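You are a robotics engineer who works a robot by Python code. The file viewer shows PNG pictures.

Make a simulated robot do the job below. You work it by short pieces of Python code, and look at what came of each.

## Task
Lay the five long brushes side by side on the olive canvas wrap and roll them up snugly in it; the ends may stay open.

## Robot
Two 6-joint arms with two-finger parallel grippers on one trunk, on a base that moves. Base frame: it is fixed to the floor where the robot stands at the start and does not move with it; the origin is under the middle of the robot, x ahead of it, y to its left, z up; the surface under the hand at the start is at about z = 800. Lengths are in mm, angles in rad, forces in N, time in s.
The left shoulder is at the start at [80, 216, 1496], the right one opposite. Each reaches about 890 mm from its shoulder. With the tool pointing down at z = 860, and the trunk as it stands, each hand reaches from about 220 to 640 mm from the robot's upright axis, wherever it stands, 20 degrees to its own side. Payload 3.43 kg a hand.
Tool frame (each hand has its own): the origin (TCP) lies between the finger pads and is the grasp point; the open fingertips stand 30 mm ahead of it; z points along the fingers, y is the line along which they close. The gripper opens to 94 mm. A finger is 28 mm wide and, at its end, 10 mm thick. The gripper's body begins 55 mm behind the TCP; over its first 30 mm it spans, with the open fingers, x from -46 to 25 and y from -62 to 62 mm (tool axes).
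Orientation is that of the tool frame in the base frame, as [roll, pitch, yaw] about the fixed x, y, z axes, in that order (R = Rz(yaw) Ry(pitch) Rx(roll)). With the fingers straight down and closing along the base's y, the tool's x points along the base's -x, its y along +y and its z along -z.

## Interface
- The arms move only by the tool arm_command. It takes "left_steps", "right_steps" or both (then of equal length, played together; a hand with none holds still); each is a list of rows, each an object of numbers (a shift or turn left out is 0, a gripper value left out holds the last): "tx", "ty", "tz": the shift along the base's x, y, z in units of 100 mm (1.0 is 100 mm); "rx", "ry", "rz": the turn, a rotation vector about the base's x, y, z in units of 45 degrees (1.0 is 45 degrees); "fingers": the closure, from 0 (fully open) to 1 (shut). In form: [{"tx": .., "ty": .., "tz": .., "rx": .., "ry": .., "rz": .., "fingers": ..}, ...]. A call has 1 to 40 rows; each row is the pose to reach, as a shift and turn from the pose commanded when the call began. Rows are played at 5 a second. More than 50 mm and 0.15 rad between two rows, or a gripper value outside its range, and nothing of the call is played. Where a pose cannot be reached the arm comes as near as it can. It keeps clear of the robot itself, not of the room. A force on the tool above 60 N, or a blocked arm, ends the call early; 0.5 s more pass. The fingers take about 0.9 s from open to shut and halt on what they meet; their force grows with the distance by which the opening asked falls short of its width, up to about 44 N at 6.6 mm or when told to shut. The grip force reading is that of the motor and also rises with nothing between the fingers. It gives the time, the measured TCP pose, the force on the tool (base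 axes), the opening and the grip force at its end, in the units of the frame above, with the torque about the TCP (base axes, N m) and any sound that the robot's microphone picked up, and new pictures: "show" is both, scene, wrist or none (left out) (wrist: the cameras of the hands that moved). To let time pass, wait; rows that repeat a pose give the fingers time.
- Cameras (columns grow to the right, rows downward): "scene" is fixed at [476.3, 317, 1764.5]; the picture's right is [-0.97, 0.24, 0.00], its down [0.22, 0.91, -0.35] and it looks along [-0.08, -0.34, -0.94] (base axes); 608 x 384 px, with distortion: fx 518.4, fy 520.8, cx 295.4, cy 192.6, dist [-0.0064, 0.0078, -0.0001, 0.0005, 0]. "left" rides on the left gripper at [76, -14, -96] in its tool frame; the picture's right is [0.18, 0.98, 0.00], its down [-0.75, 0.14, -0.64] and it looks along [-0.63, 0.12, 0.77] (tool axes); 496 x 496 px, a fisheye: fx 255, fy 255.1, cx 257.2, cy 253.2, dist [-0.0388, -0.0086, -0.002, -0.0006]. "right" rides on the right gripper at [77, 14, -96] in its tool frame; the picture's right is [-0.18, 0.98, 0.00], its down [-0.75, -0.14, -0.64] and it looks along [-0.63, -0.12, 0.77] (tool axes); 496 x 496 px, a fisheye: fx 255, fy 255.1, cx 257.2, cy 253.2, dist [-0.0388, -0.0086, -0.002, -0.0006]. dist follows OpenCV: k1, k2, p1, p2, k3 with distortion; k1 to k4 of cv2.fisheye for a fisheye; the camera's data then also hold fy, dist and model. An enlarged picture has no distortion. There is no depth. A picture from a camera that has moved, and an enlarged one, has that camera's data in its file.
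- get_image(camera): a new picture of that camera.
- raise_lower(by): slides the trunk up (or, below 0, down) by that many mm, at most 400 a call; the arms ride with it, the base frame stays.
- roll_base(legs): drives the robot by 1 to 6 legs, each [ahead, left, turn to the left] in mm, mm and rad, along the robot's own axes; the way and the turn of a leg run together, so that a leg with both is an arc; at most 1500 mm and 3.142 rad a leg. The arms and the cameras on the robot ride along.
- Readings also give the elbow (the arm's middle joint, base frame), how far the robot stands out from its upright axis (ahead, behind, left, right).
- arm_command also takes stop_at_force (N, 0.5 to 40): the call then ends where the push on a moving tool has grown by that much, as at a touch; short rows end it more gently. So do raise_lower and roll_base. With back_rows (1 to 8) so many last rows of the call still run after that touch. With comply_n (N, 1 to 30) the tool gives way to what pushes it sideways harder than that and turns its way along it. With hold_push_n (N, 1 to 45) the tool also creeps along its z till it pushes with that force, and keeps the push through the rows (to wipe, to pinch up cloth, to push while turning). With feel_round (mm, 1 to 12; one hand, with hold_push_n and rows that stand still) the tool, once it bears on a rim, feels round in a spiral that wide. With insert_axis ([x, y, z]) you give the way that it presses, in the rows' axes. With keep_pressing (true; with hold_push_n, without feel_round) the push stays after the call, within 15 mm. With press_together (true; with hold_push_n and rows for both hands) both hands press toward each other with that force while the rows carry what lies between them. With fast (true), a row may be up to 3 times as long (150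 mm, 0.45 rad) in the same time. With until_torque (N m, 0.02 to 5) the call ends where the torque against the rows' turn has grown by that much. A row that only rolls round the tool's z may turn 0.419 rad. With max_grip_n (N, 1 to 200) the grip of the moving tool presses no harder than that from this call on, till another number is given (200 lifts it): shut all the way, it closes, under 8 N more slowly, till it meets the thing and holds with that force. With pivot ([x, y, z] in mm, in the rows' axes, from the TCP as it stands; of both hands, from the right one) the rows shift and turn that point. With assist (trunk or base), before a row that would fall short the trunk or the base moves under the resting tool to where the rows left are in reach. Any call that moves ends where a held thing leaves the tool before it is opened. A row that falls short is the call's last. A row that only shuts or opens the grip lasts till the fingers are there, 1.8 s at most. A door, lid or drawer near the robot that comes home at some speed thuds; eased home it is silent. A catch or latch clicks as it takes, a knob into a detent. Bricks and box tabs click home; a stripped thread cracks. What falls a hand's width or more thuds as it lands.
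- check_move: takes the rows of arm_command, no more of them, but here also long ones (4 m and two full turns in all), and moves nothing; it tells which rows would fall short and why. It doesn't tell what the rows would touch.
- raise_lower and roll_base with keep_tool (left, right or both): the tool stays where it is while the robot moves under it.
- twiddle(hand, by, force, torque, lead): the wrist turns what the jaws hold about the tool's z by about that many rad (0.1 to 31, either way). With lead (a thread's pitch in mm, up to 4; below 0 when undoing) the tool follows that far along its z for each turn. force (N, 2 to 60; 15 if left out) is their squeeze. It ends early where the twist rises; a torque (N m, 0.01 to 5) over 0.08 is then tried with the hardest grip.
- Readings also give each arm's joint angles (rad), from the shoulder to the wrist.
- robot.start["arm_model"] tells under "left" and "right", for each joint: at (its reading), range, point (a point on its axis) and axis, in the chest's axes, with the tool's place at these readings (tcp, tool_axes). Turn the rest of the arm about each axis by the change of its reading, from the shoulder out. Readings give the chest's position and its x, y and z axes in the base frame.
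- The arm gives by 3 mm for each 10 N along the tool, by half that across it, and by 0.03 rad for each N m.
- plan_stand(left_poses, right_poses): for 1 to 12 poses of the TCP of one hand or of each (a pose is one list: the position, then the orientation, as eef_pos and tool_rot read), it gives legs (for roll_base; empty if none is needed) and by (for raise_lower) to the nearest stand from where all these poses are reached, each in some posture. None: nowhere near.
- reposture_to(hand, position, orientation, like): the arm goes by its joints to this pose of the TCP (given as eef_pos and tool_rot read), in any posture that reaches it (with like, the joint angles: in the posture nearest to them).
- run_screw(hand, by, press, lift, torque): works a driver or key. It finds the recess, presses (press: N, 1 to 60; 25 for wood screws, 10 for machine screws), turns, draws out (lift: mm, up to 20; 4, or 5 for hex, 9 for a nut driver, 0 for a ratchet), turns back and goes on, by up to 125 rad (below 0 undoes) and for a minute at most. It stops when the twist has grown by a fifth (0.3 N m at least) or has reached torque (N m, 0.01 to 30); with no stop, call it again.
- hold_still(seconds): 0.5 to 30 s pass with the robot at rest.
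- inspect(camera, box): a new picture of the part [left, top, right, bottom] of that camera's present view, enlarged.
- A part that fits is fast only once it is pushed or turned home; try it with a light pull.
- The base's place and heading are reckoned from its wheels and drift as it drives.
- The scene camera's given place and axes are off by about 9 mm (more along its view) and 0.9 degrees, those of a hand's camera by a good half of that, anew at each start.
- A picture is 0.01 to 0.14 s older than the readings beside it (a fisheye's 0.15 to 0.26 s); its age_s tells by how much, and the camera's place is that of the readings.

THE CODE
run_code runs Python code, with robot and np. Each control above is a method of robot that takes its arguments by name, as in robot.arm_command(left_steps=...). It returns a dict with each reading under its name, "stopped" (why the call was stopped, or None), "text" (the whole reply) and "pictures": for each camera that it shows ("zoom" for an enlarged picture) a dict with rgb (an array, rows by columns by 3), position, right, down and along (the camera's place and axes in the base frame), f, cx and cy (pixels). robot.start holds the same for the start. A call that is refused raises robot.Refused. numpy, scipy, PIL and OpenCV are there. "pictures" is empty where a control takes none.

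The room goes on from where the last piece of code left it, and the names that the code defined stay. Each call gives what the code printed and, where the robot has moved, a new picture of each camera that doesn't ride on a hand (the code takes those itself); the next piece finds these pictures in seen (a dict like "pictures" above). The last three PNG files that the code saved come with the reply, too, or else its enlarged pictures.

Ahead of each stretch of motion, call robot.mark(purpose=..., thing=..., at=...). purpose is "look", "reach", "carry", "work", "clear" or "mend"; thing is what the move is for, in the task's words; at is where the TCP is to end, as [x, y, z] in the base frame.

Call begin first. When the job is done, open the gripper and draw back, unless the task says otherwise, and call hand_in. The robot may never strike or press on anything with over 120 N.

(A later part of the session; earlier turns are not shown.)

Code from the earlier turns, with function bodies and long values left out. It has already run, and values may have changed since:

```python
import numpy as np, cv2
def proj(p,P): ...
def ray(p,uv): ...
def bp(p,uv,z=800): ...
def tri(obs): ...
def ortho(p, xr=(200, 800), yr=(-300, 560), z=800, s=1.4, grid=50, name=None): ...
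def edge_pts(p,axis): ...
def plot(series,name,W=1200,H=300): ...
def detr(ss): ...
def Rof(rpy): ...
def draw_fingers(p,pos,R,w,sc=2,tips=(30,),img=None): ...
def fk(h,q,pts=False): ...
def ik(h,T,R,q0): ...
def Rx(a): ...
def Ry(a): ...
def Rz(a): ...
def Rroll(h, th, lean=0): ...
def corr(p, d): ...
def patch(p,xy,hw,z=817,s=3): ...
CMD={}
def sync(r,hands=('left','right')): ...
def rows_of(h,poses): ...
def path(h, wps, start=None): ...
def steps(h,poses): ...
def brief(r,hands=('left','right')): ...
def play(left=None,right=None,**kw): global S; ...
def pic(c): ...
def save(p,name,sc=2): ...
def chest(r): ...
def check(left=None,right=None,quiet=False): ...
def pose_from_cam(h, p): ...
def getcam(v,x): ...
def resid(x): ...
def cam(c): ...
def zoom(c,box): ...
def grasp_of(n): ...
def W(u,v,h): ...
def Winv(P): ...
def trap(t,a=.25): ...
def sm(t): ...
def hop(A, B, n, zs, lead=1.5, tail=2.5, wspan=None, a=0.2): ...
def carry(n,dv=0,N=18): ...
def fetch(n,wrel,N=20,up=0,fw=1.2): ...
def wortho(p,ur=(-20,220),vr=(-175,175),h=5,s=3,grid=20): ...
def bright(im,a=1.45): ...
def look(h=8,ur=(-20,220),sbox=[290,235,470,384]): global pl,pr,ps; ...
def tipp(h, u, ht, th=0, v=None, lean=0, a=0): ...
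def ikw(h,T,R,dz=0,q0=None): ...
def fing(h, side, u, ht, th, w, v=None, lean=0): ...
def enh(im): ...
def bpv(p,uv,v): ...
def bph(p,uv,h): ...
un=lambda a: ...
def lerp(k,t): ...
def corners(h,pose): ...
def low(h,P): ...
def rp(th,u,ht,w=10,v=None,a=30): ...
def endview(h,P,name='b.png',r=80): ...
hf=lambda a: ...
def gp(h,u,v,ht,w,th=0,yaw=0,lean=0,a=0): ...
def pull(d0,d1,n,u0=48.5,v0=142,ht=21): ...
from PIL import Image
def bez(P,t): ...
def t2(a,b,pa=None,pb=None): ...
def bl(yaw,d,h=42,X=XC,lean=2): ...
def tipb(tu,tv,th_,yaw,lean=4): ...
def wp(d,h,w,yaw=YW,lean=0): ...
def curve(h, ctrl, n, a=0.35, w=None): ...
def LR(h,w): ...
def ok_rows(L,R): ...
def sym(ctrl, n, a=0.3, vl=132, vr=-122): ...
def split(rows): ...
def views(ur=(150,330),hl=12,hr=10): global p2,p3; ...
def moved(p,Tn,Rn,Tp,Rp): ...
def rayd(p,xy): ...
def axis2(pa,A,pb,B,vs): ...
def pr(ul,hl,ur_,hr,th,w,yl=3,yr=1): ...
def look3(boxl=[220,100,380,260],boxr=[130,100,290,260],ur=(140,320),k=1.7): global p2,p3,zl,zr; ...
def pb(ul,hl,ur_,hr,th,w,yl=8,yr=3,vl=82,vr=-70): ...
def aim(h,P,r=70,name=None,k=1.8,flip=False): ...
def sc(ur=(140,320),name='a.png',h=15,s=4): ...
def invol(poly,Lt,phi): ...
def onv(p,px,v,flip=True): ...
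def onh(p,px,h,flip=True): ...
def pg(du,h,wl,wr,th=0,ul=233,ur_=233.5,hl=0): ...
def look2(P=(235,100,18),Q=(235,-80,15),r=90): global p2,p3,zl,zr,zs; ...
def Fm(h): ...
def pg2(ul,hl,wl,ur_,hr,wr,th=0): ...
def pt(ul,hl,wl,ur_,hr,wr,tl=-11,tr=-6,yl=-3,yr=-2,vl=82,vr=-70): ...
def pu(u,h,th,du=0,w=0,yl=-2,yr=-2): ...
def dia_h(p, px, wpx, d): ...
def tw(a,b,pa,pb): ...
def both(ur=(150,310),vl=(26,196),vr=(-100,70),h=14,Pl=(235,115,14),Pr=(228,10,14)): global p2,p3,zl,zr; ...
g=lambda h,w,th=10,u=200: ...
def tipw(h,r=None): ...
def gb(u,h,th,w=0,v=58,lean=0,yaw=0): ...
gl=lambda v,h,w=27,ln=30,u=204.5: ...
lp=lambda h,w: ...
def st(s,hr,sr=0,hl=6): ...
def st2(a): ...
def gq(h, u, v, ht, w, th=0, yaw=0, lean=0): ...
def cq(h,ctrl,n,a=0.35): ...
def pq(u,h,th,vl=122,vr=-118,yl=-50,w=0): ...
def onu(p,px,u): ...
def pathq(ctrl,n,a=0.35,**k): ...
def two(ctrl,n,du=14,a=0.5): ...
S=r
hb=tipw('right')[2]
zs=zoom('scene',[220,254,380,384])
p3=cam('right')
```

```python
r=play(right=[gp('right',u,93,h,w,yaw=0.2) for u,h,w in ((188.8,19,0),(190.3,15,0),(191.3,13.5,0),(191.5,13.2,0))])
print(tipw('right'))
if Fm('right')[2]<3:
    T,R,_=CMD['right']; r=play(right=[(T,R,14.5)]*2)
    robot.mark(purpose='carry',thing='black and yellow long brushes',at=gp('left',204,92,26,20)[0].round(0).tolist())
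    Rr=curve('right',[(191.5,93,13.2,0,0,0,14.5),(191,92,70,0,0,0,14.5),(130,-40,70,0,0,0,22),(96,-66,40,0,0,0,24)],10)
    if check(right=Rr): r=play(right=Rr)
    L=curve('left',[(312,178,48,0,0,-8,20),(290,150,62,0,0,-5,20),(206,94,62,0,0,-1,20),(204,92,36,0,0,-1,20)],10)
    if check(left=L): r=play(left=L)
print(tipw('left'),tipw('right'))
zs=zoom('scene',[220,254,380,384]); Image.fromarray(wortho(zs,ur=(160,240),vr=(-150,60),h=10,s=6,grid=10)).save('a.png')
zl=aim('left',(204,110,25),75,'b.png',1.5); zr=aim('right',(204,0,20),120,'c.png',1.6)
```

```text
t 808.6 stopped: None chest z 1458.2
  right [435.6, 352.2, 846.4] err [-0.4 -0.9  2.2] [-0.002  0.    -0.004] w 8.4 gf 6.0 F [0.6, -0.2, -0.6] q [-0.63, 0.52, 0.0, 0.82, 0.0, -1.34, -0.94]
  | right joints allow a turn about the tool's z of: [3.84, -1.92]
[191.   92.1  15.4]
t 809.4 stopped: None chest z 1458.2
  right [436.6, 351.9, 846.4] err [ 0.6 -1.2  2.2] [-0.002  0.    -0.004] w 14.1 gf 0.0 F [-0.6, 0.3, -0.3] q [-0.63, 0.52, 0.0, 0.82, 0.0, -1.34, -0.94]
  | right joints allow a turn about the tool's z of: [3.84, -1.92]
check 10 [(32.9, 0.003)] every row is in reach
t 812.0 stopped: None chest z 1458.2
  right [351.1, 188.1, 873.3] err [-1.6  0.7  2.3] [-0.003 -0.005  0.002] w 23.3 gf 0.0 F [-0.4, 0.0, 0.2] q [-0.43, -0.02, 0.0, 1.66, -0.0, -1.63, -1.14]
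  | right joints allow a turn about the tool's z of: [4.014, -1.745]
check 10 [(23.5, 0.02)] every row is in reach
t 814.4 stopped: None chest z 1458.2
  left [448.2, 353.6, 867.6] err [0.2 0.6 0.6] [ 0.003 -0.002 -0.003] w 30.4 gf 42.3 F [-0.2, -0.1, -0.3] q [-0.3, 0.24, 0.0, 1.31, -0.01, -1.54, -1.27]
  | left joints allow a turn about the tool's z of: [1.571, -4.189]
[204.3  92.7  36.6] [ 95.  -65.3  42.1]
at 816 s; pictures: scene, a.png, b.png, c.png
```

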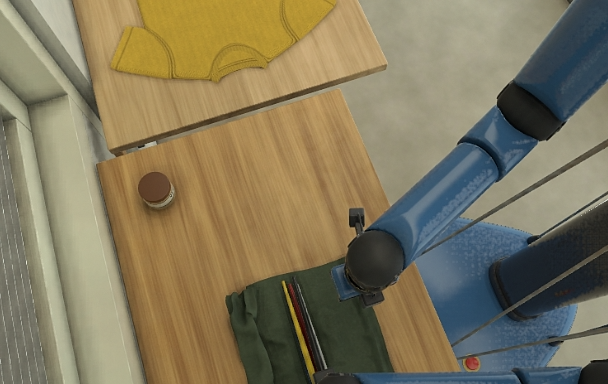

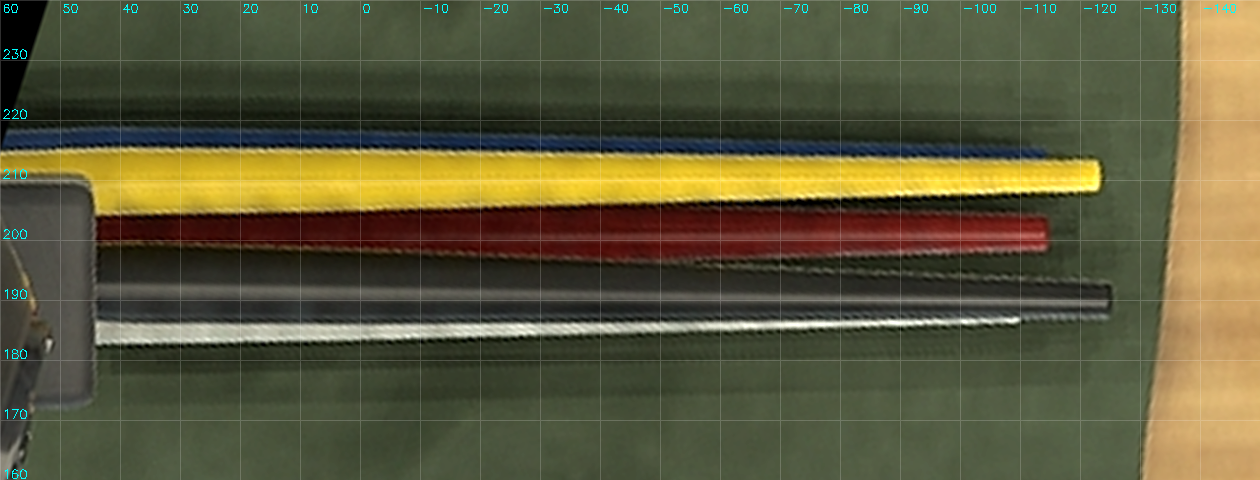

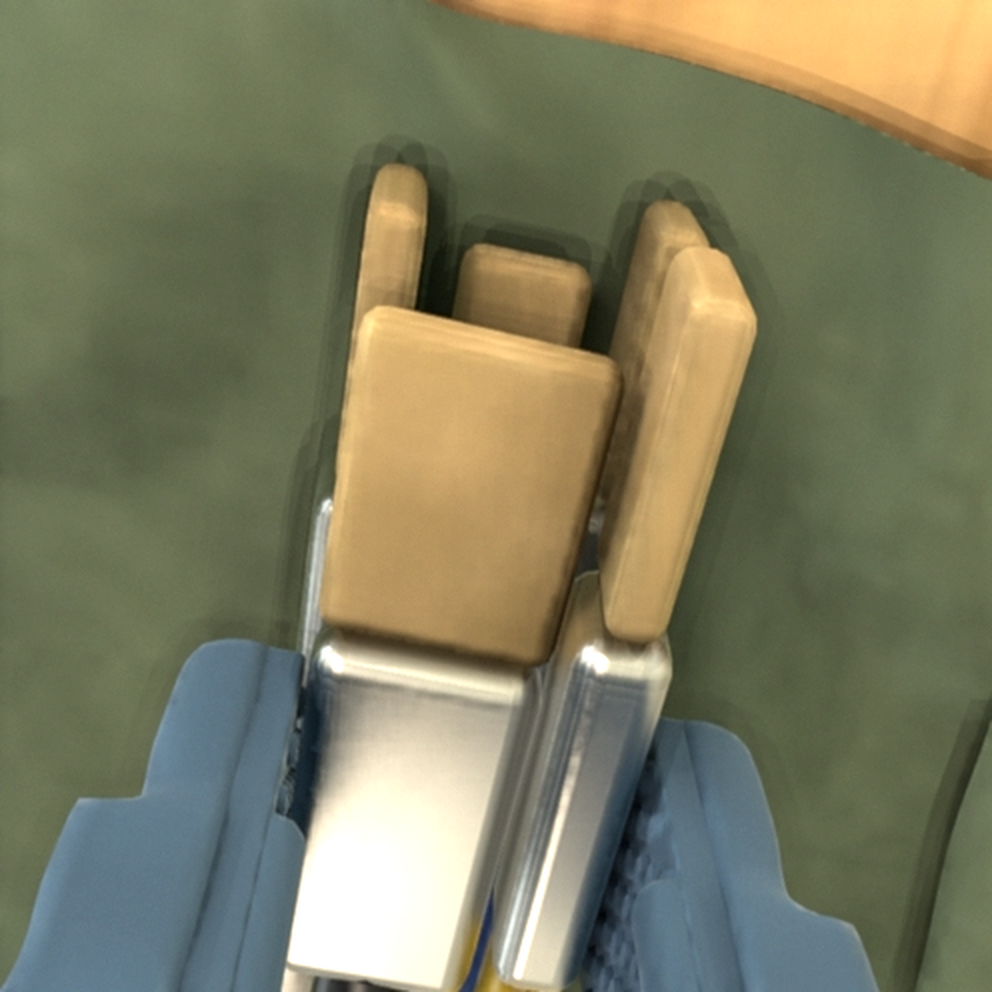

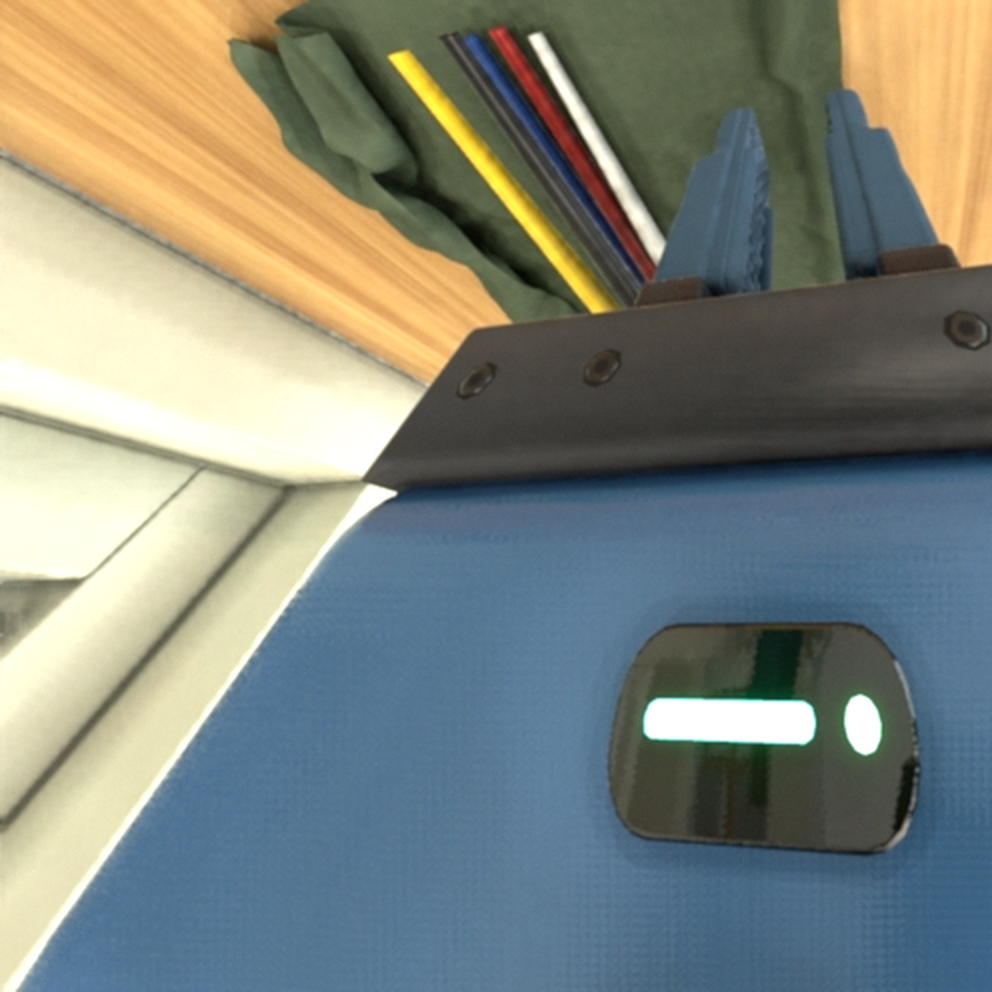

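```python
r=play(left=[gp('left',204.2,94.5,h,20,th=-1,lean=l) for h,l in ((32,-2),(28,-3.6),(25.6,-4.1),(24.8,-4.1))])
print(tipw('left'))
if Fm('left')[2]<4:
    T,R,_=CMD['left']; r=play(left=[(T,R,w) for w in (33,38,38)])
    robot.mark(purpose='reach',thing='olive canvas wrap',at=gp('left',92,82,4,22)[0].round(0).tolist())
    L=curve('left',[(204.2,94.5,24.8,0,-4,-1,38),(204,96,80,0,-2,0,38),(130,92,75,0,0,0,26),(94,84,30,0,0,0,24)],9)
    Rr=curve('right',[(96,-66,40,0,0,0,24),(94,-66,30,0,0,0,24)],9)
    zl=aim('left',(204,110,25),75,'b.png',1.5)
    if check(left=L,right=Rr): r=play(left=L,right=Rr)
print(tipw('left'),tipw('right'))
p2=cam('left'); p3=cam('right')
Image.fromarray(np.hstack([wortho(p2,ur=(50,250),vr=(6,176),h=6,s=4.4,grid=10),wortho(p3,ur=(50,250),vr=(-164,6),h=6,s=4.4,grid=10)])).save('a.png')
zl=aim('left',(204,105,20),50,'c.png',1.5)
```

```text
t 819.4 stopped: None chest z 1458.2
  left [448.9, 353.7, 856.8] err [0.7 0.3 1.1] [-0.005  0.001 -0.004] w 30.4 gf 42.4 F [-0.5, -0.5, 0.0] q [-0.32, 0.26, 0.0, 1.25, -0.07, -1.51, -1.25]
  | left joints allow a turn about the tool's z of: [1.745, -4.189]
[204.9  94.6  25.9]
t 820.2 stopped: None chest z 1458.2
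  left [449.1, 353.7, 856.5] err [0.9 0.3 0.8] [-0.003 -0.001 -0.005] w 38.5 gf 0.0 F [0.2, -0.3, 0.9] q [-0.32, 0.26, 0.0, 1.24, -0.07, -1.51, -1.25]
  | left joints allow a turn about the tool's z of: [1.745, -4.189]
check 9 [(21.5, 0.013), (1.5, 0.0)] every row is in reach
t 822.4 stopped: None chest z 1458.2
  left [340.3, 336.4, 861.7] err [ 0.9 -0.4  0.7] [ 0.002  0.001 -0.005] w 24.2 gf 0.0 F [-0.1, 0.5, 0.0] q [-0.41, -0.03, 0.0, 1.63, -0.0, -1.6, -1.16]
  right [351.8, 187.0, 863.9] err [ 1.1 -0.2  2.9] [-0.003 -0.005  0.002] w 23.3 gf 0.0 F [-0.1, -0.3, -0.4] q [-0.43, -0.03, 0.0, 1.63, -0.0, -1.6, -1.14]
  | left joints allow a turn about the tool's z of: [1.745, -4.014]
  | right joints allow a turn about the tool's z of: [4.014, -1.745]
[94.8 83.6 30.7] [ 95.2 -66.4  32.9]
at 822 s; pictures: scene, b.png, a.png, c.png
```

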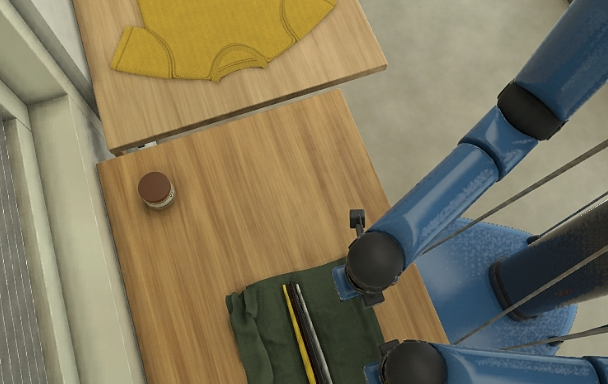

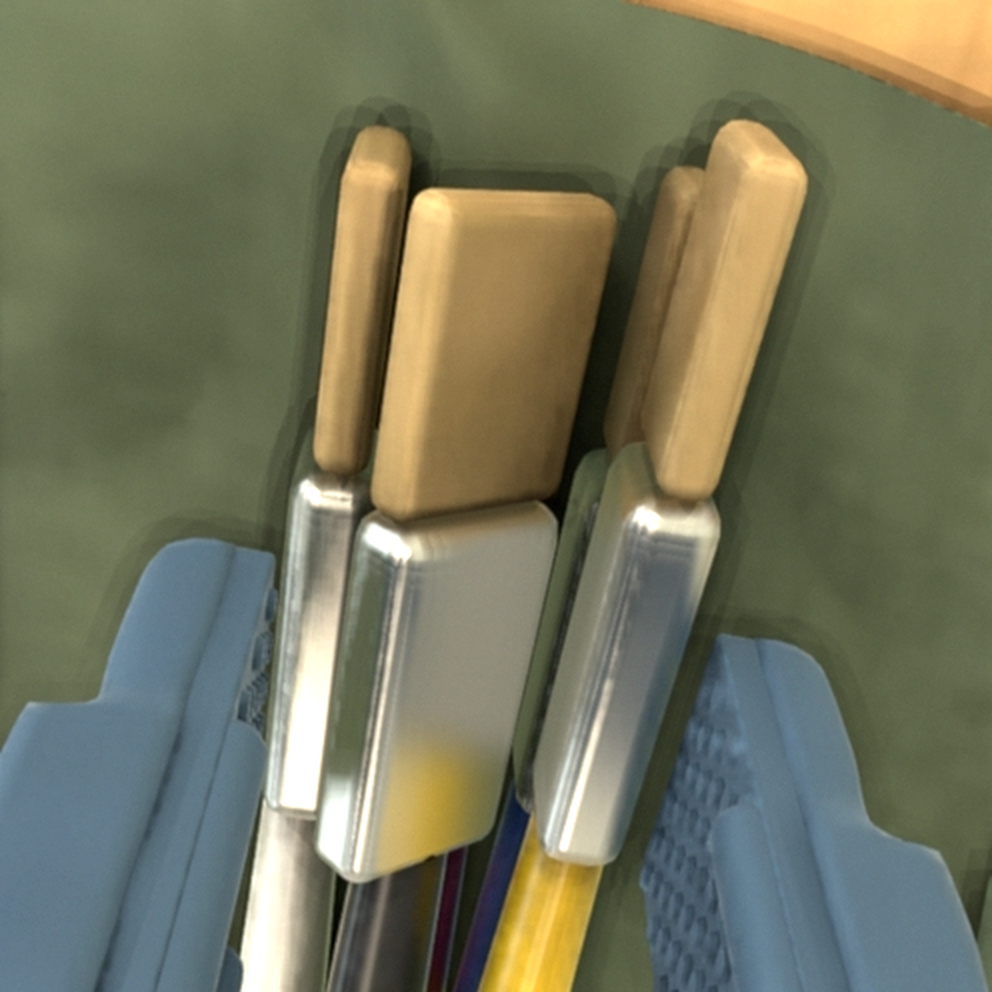

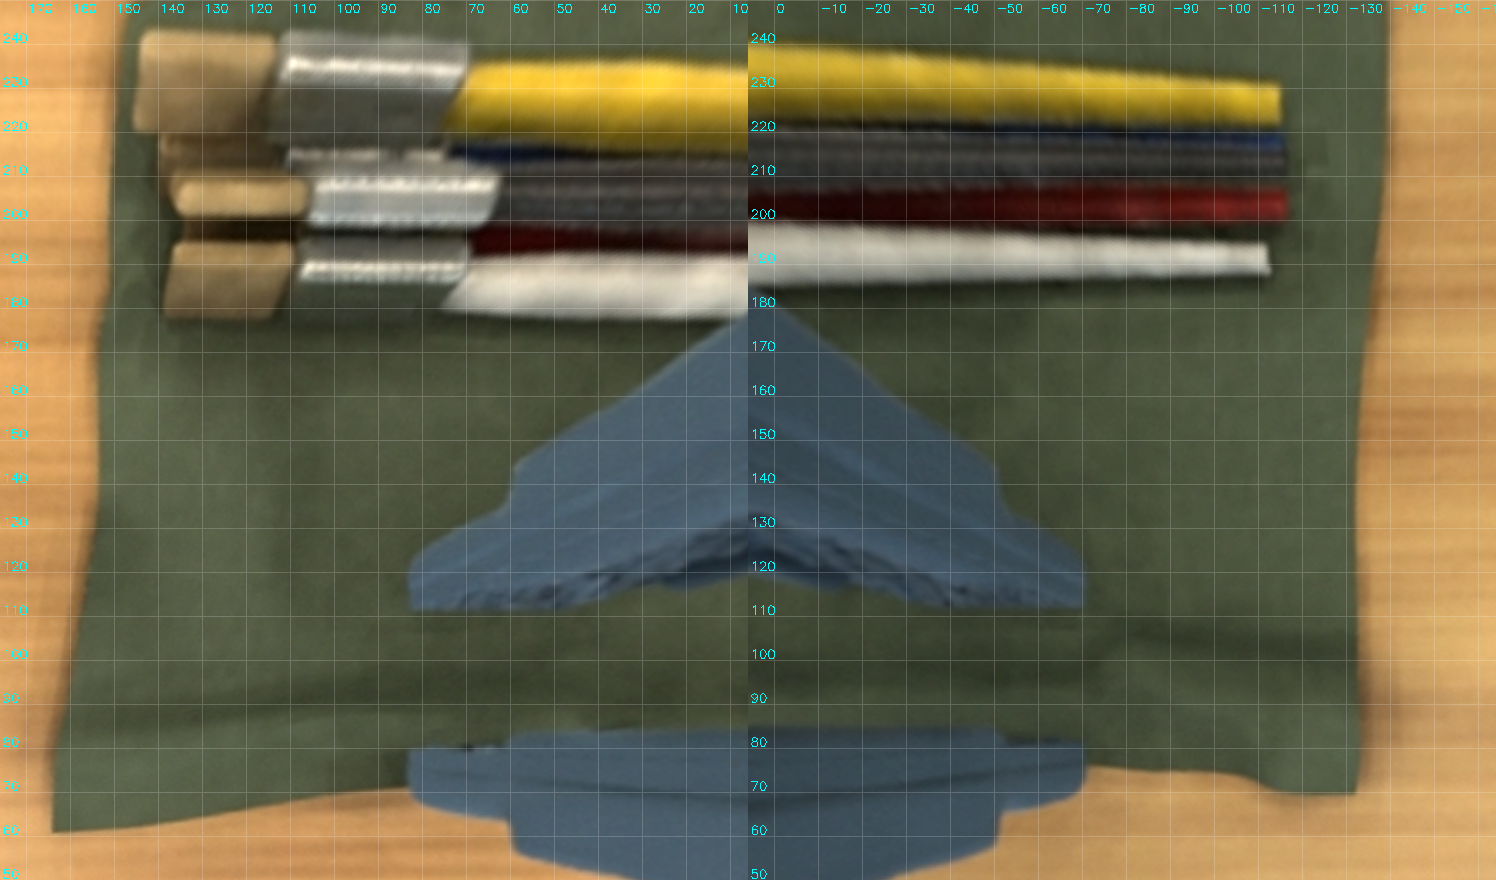

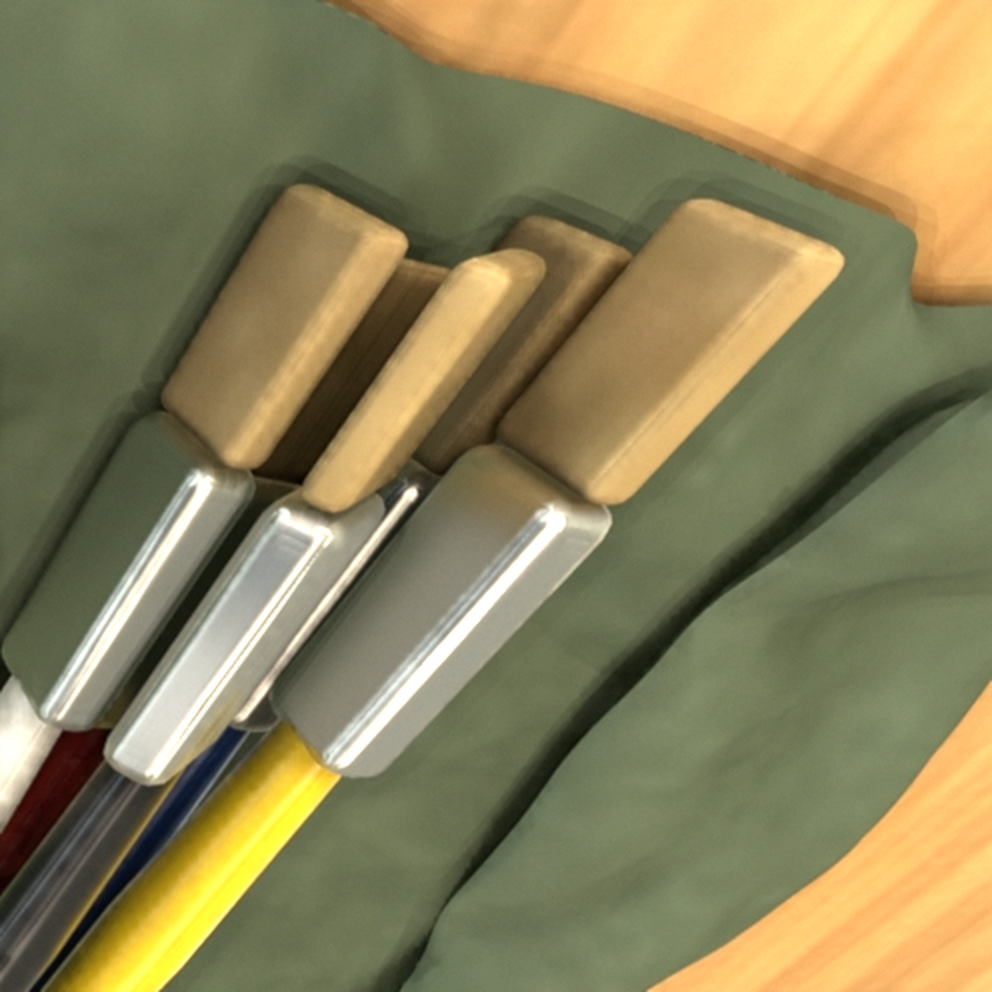

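```python
r=robot.raise_lower(by=-42,keep_tool='both'); S=r; sync(S)
robot.mark(purpose='reach',thing='olive canvas wrap',at=gp('left',89,84,3,26)[0].round(0).tolist())
def pn(ul,ur_,h,w,th=0,vl=84,vr=-66,hr=None): return gp('left',ul,vl,h,w,th=th),gp('right',ur_,vr,h if hr is None else hr,w,th=th)
L,Rr=split([pn(90,92,22,26),pn(88.5,92,12,26),pn(88.5,92,4.5,26,hr=3)])
r=play(left=L,right=Rr); print(tipw('left'),tipw('right'))
r=play(left=[(CMD['left'][0],CMD['left'][1],w) for w in (26,26,26,0)],right=[(CMD['right'][0],CMD['right'][1],w) for w in (26,26,26,0)],hold_push_n=5)
for h in ('left','right'): CMD[h][0]=CMD[h][0]-np.array([0,0,1.5]); CMD[h][2]=0
print(tipw('left'),tipw('right'))
p2=cam('left'); p3=cam('right')
Image.fromarray(np.hstack([wortho(p2,ur=(50,340),vr=(6,176),h=3,s=3.4,grid=10),wortho(p3,ur=(50,340),vr=(-164,6),h=3,s=3.4,grid=10)])).save('a.png')
zs=zoom('scene',[200,244,400,384]); Image.fromarray(wortho(zs,ur=(140,350),vr=(-160,80),h=6,s=4.5,grid=10)).save('b.png')
```

```text
t 824.8 stopped: None chest z 1418.4
  left [333.3, 333.4, 833.0] err [-0.7 -3.  -2.5] [ 0.003  0.007 -0.005] w 26.6 gf 0.1 F [-0.5, 0.5, 0.2] q [-0.42, -0.04, 0.0, 1.68, 0.0, -1.64, -1.15]
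  right [346.7, 186.9, 834.3] err [-2.  -0.2  0.3] [-0.002  0.007  0.002] w 26.4 gf 0.1 F [0.2, 0.1, -0.1] q [-0.43, -0.03, 0.0, 1.67, 0.0, -1.64, -1.14]
  | left joints allow a turn about the tool's z of: [1.745, -4.014]
  | right joints allow a turn about the tool's z of: [4.014, -1.745]
[87.4 81.1  2. ] [ 89.8 -66.1   3.3]
t 830.6 stopped: None chest z 1418.6
  left [334.4, 333.3, 833.3] err [ 0.4 -3.1 -2.2] [ 0.001 -0.003 -0.003] w 6.3 gf 9.8 F [1.1, 0.8, 4.4] q [-0.43, -0.04, 0.0, 1.68, -0.0, -1.63, -1.15]
  right [347.7, 186.4, 831.4] err [-1.  -0.7 -2.6] [ 0.004  0.004 -0.001] w 1.7 gf 44.1 F [0.1, -1.4, 4.7] q [-0.43, -0.03, 0.0, 1.66, 0.01, -1.63, -1.14]
  | left joints allow a turn about the tool's z of: [1.745, -4.014]
  | right joints allow a turn about the tool's z of: [4.014, -1.745]
[88.8 80.9  2.3] [ 90.9 -66.5   0.4]
at 831 s; pictures: scene, a.png, b.png
```

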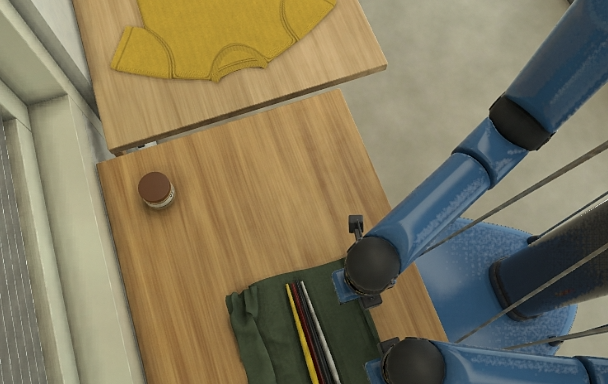

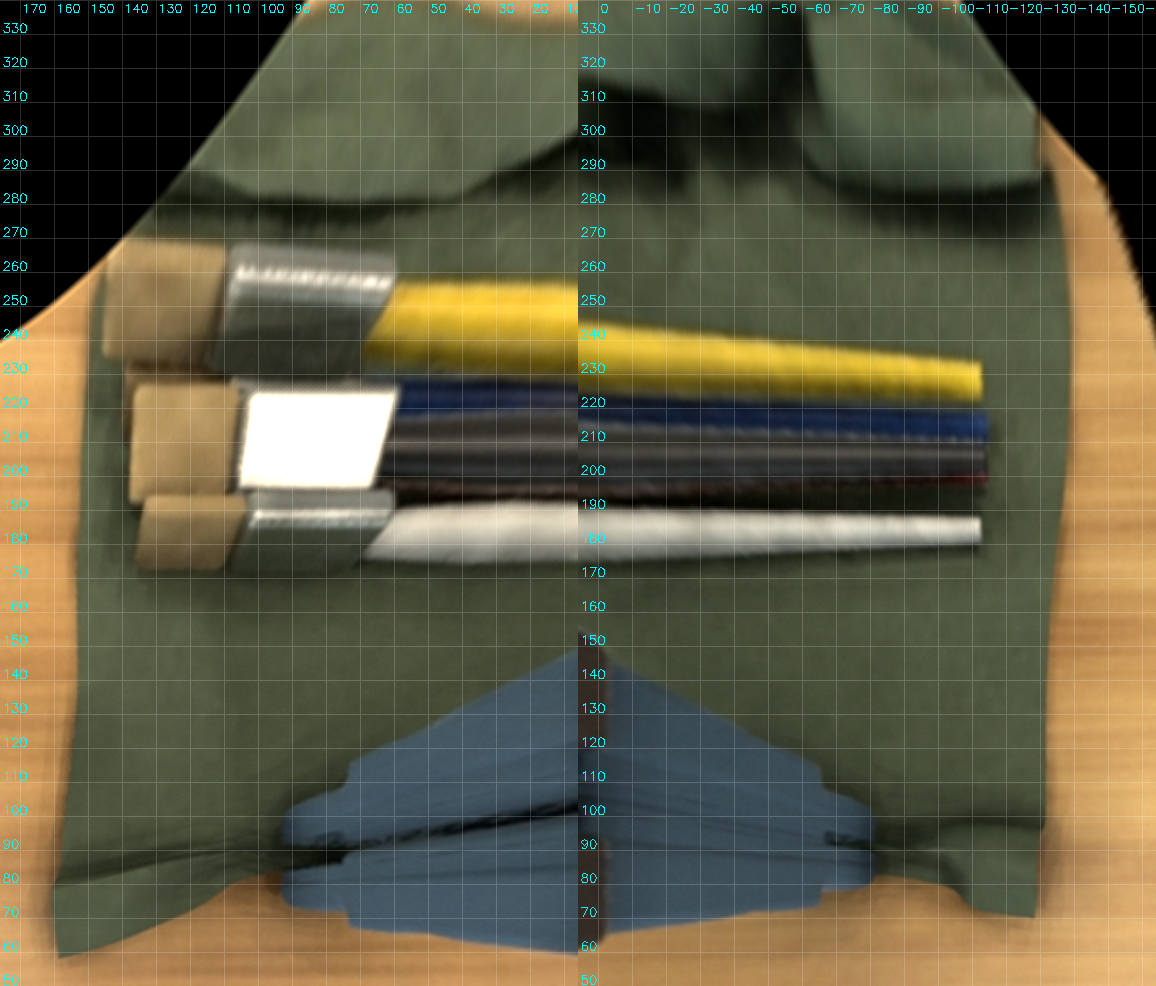

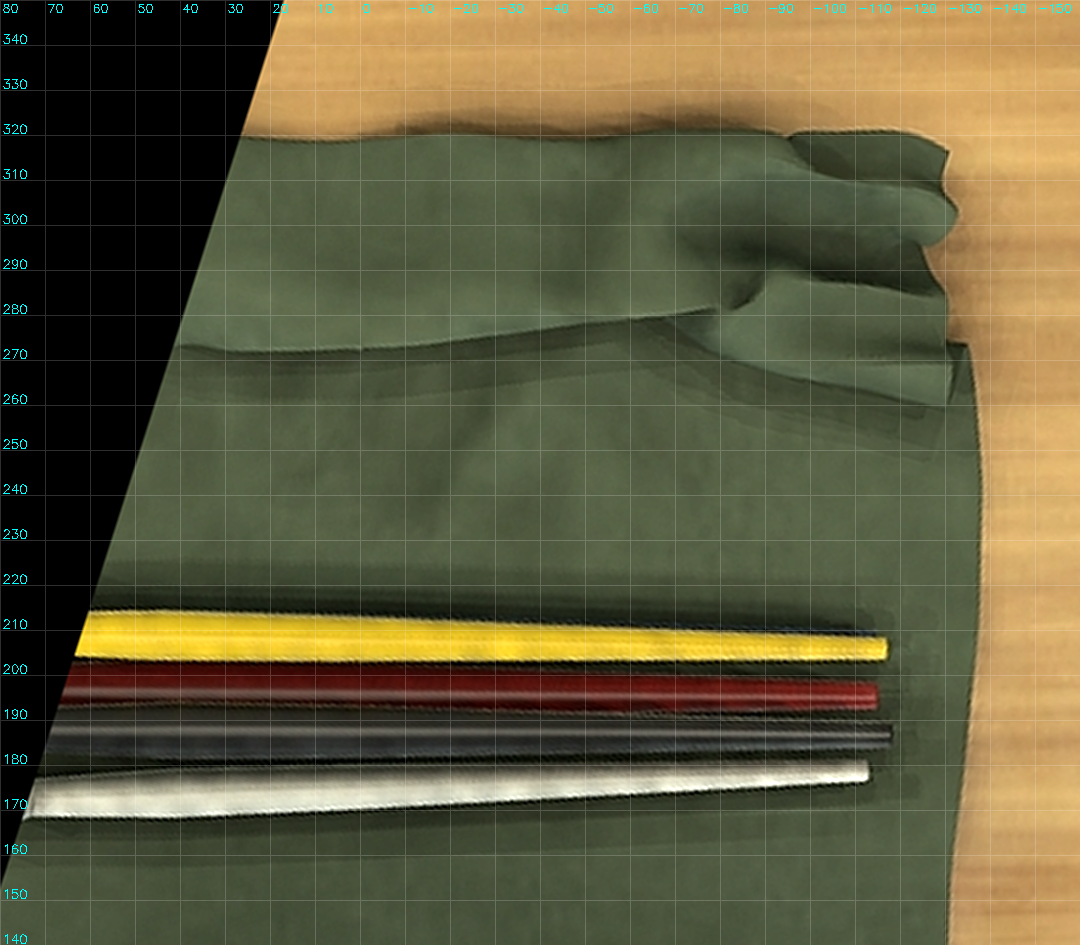

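```python
robot.mark(purpose='mend',thing='yellow long brush',at=gp('left',211,95,28,20)[0].round(0).tolist())
r=play(right=[gp('right',91,-66,h,0) for h in (2,5,5)],left=[gp('left',89,81,h,w) for h,w in ((4,0),(6,22),(10,22))])
L=curve('left',[(89,81,10,0,0,0,22),(92,83,70,0,0,0,22),(200,95,75,0,0,0,22),(211,96,46,0,0,0,22)],8)
if check(left=L,quiet=True): r=play(left=L)
print(tipw('left'),tipw('right'))
zl=aim('left',(198,112,22),60,'b.png',1.5)
p2=cam('left'); Image.fromarray(np.hstack([wortho(p2,ur=(150,240),vr=(50,160),h=h,s=7,grid=10) for h in (20,35)])).save('a.png')
```

```text
t 831.5 stopped: None chest z 1419.1
  left [334.1, 333.4, 839.1] err [-0.6 -0.  -1.9] [-0.004  0.005 -0.001] w 22.6 gf 0.1 F [-0.6, -0.1, 0.7] q [-0.42, -0.04, 0.0, 1.7, 0.01, -1.66, -1.15]
  right [346.6, 186.5, 836.1] err [-1.1 -0.5  0.1] [ 0.002 -0.003  0.001] w 1.7 gf 44.2 F [-0.2, -0.6, 0.1] q [-0.43, -0.04, 0.0, 1.68, 0.0, -1.64, -1.14]
  | left joints allow a turn about the tool's z of: [1.745, -4.014]
  | right joints allow a turn about the tool's z of: [4.014, -1.745]
t 833.5 stopped: None chest z 1419.2
  left [455.1, 358.4, 874.9] err [-0.1  0.8 -2.1] [-0.005  0.007 -0.001] w 22.6 gf 0.2 F [-0.6, -0.6, -0.5] q [-0.28, 0.27, 0.0, 1.42, 0.0, -1.7, -1.3]
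  | left joints allow a turn about the tool's z of: [1.571, -4.189]
[210.7  96.7  43.9] [ 90.1 -66.3   4.9]
at 834 s; pictures: scene, b.png, a.png
```

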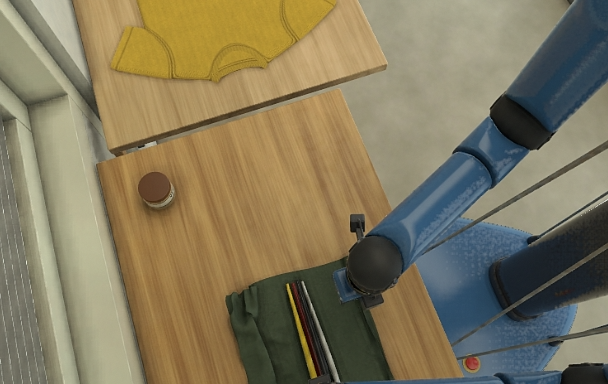

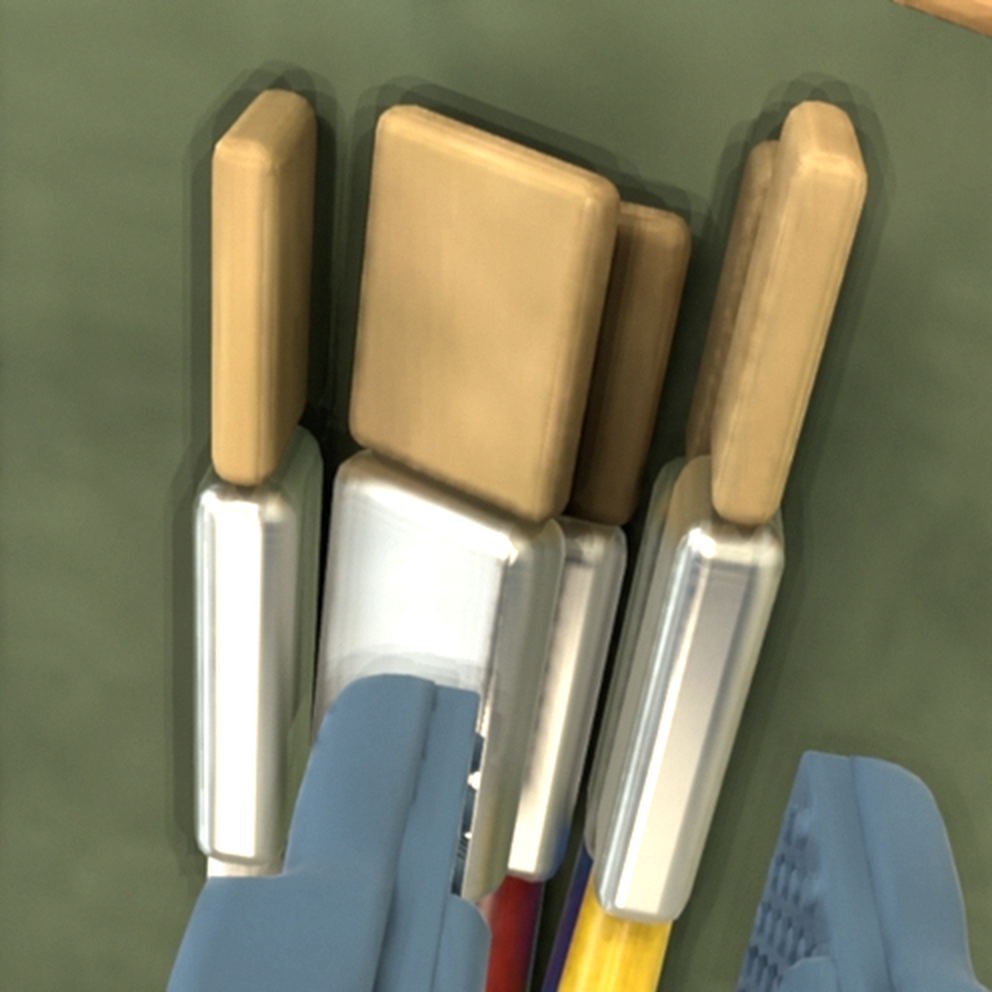

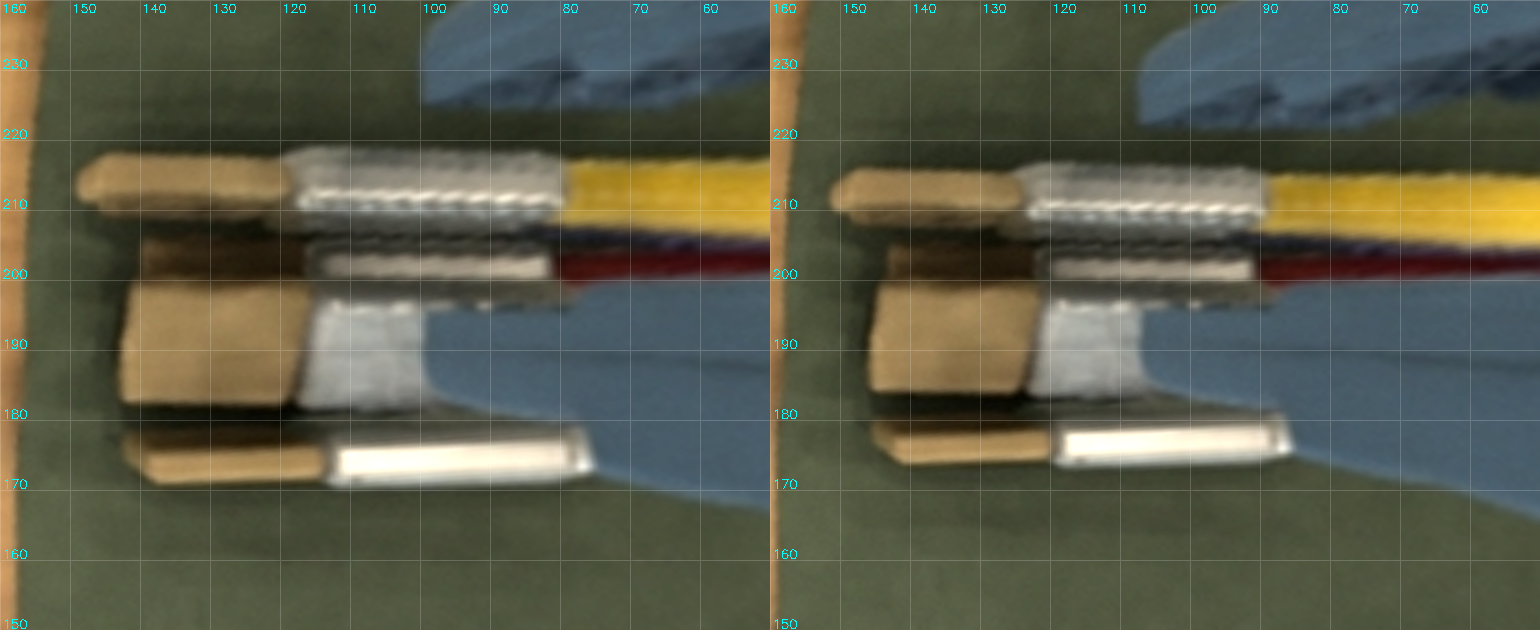

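```python
print(brief(S))
Pl=robot.get_image(camera='left'); Pr=robot.get_image(camera='right'); Ps=robot.get_image(camera='scene')
print(Pl.keys())
a=Pl['pictures']['left']['rgb']; b=Pr['pictures']['right']['rgb']; c=Ps['pictures']['scene']['rgb']
Image.fromarray(np.hstack([a,b])).resize((1488,744)).save('/tmp/a.png')
Image.fromarray(c).resize((1216,768)).save('/tmp/b.png')
```

```text
t 833.5 stopped: None chest z 1419.2
  left [455.1, 358.4, 874.9] err [-0.1  0.8 -2.1] [-0.005  0.007 -0.001] w 22.6 gf 0.2 F [-0.6, -0.6, -0.5] q [-0.28, 0.27, 0.0, 1.42, 0.0, -1.7, -1.3]
  right [346.7, 186.6, 835.9] err [-1.  -0.4 -0.1] [ 0.002 -0.003  0.001] w 1.7 gf 43.5 F [-0.8, 0.2, -0.2] q [-0.43, -0.04, 0.0, 1.68, 0.0, -1.64, -1.14]
  | left joints allow a turn about the tool's z of: [1.571, -4.189]
None
dict_keys(['stopped', 'text', 'taken', 'pictures'])
at 834 s; pictures: a.png, b.png
```

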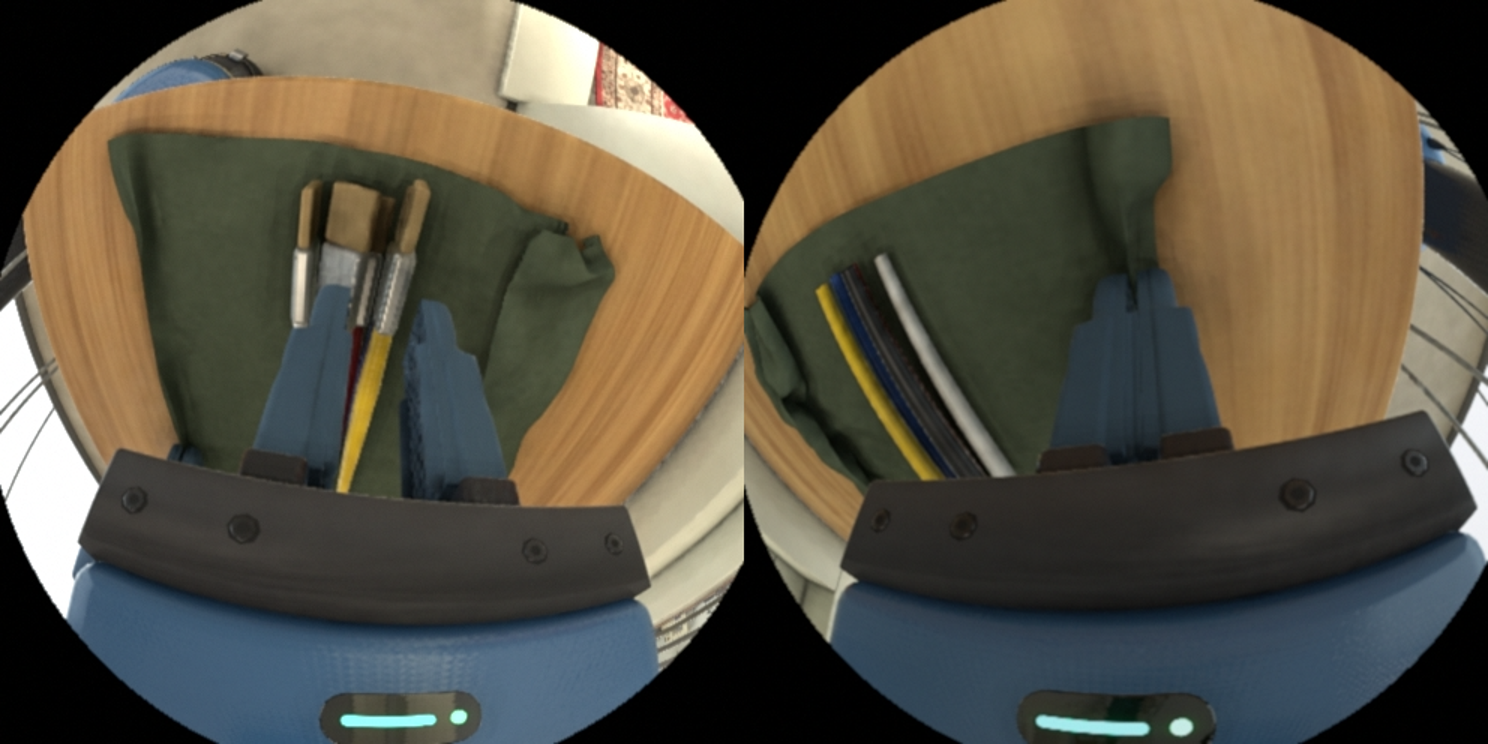

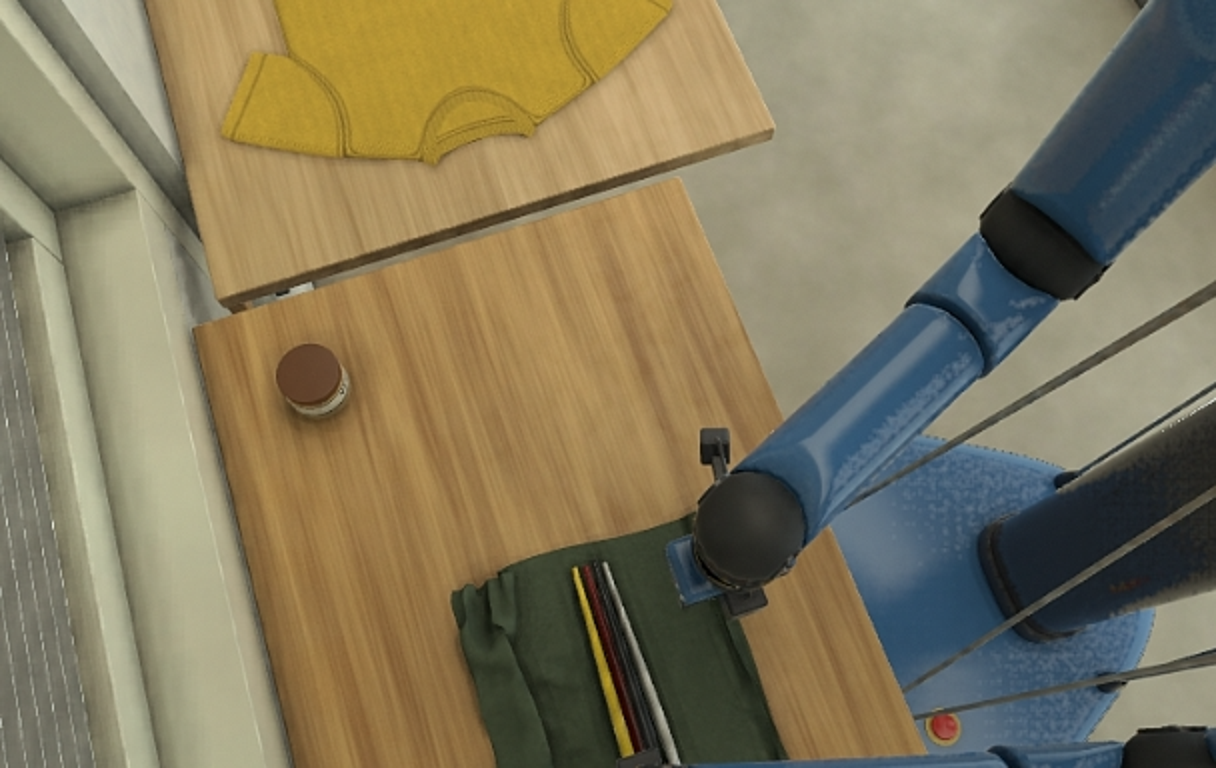

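```python
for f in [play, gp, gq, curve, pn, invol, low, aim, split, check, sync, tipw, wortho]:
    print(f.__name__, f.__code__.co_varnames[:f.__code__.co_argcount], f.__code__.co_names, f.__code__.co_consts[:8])
p=aim('left',(195,110,18),r=70,name='a.png')
p2=aim('right',(195,-80,10),r=80,name='b.png')
```

```text
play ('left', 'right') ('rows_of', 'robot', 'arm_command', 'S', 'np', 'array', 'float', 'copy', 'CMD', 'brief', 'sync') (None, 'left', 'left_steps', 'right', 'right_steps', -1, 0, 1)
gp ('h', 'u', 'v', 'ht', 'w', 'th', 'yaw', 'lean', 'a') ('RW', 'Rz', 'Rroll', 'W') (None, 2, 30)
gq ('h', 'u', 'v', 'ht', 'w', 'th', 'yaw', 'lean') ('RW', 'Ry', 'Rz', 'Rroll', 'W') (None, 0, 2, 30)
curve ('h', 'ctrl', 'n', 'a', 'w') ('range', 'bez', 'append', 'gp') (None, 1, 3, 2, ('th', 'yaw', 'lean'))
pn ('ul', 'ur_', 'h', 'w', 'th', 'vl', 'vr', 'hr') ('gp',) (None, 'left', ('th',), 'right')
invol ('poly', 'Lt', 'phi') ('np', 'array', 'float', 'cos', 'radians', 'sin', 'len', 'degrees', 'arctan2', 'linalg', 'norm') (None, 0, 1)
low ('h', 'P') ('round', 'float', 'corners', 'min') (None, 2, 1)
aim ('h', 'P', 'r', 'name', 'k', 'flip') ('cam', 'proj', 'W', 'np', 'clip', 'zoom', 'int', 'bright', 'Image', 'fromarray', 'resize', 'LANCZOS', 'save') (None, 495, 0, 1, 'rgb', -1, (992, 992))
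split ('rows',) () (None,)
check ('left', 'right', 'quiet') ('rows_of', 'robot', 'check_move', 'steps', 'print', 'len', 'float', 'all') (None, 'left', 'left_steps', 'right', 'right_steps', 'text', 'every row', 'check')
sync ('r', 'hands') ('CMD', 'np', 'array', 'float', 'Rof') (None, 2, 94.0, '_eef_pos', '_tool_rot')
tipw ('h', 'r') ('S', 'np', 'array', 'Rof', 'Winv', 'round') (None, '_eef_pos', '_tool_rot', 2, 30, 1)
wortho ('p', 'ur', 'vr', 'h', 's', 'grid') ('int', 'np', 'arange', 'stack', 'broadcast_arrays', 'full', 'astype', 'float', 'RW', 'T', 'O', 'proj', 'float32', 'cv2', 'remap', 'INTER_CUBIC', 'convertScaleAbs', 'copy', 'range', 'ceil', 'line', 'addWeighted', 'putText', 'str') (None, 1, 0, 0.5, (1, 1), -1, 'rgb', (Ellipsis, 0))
at 834 s; pictures: a.png, b.png
```

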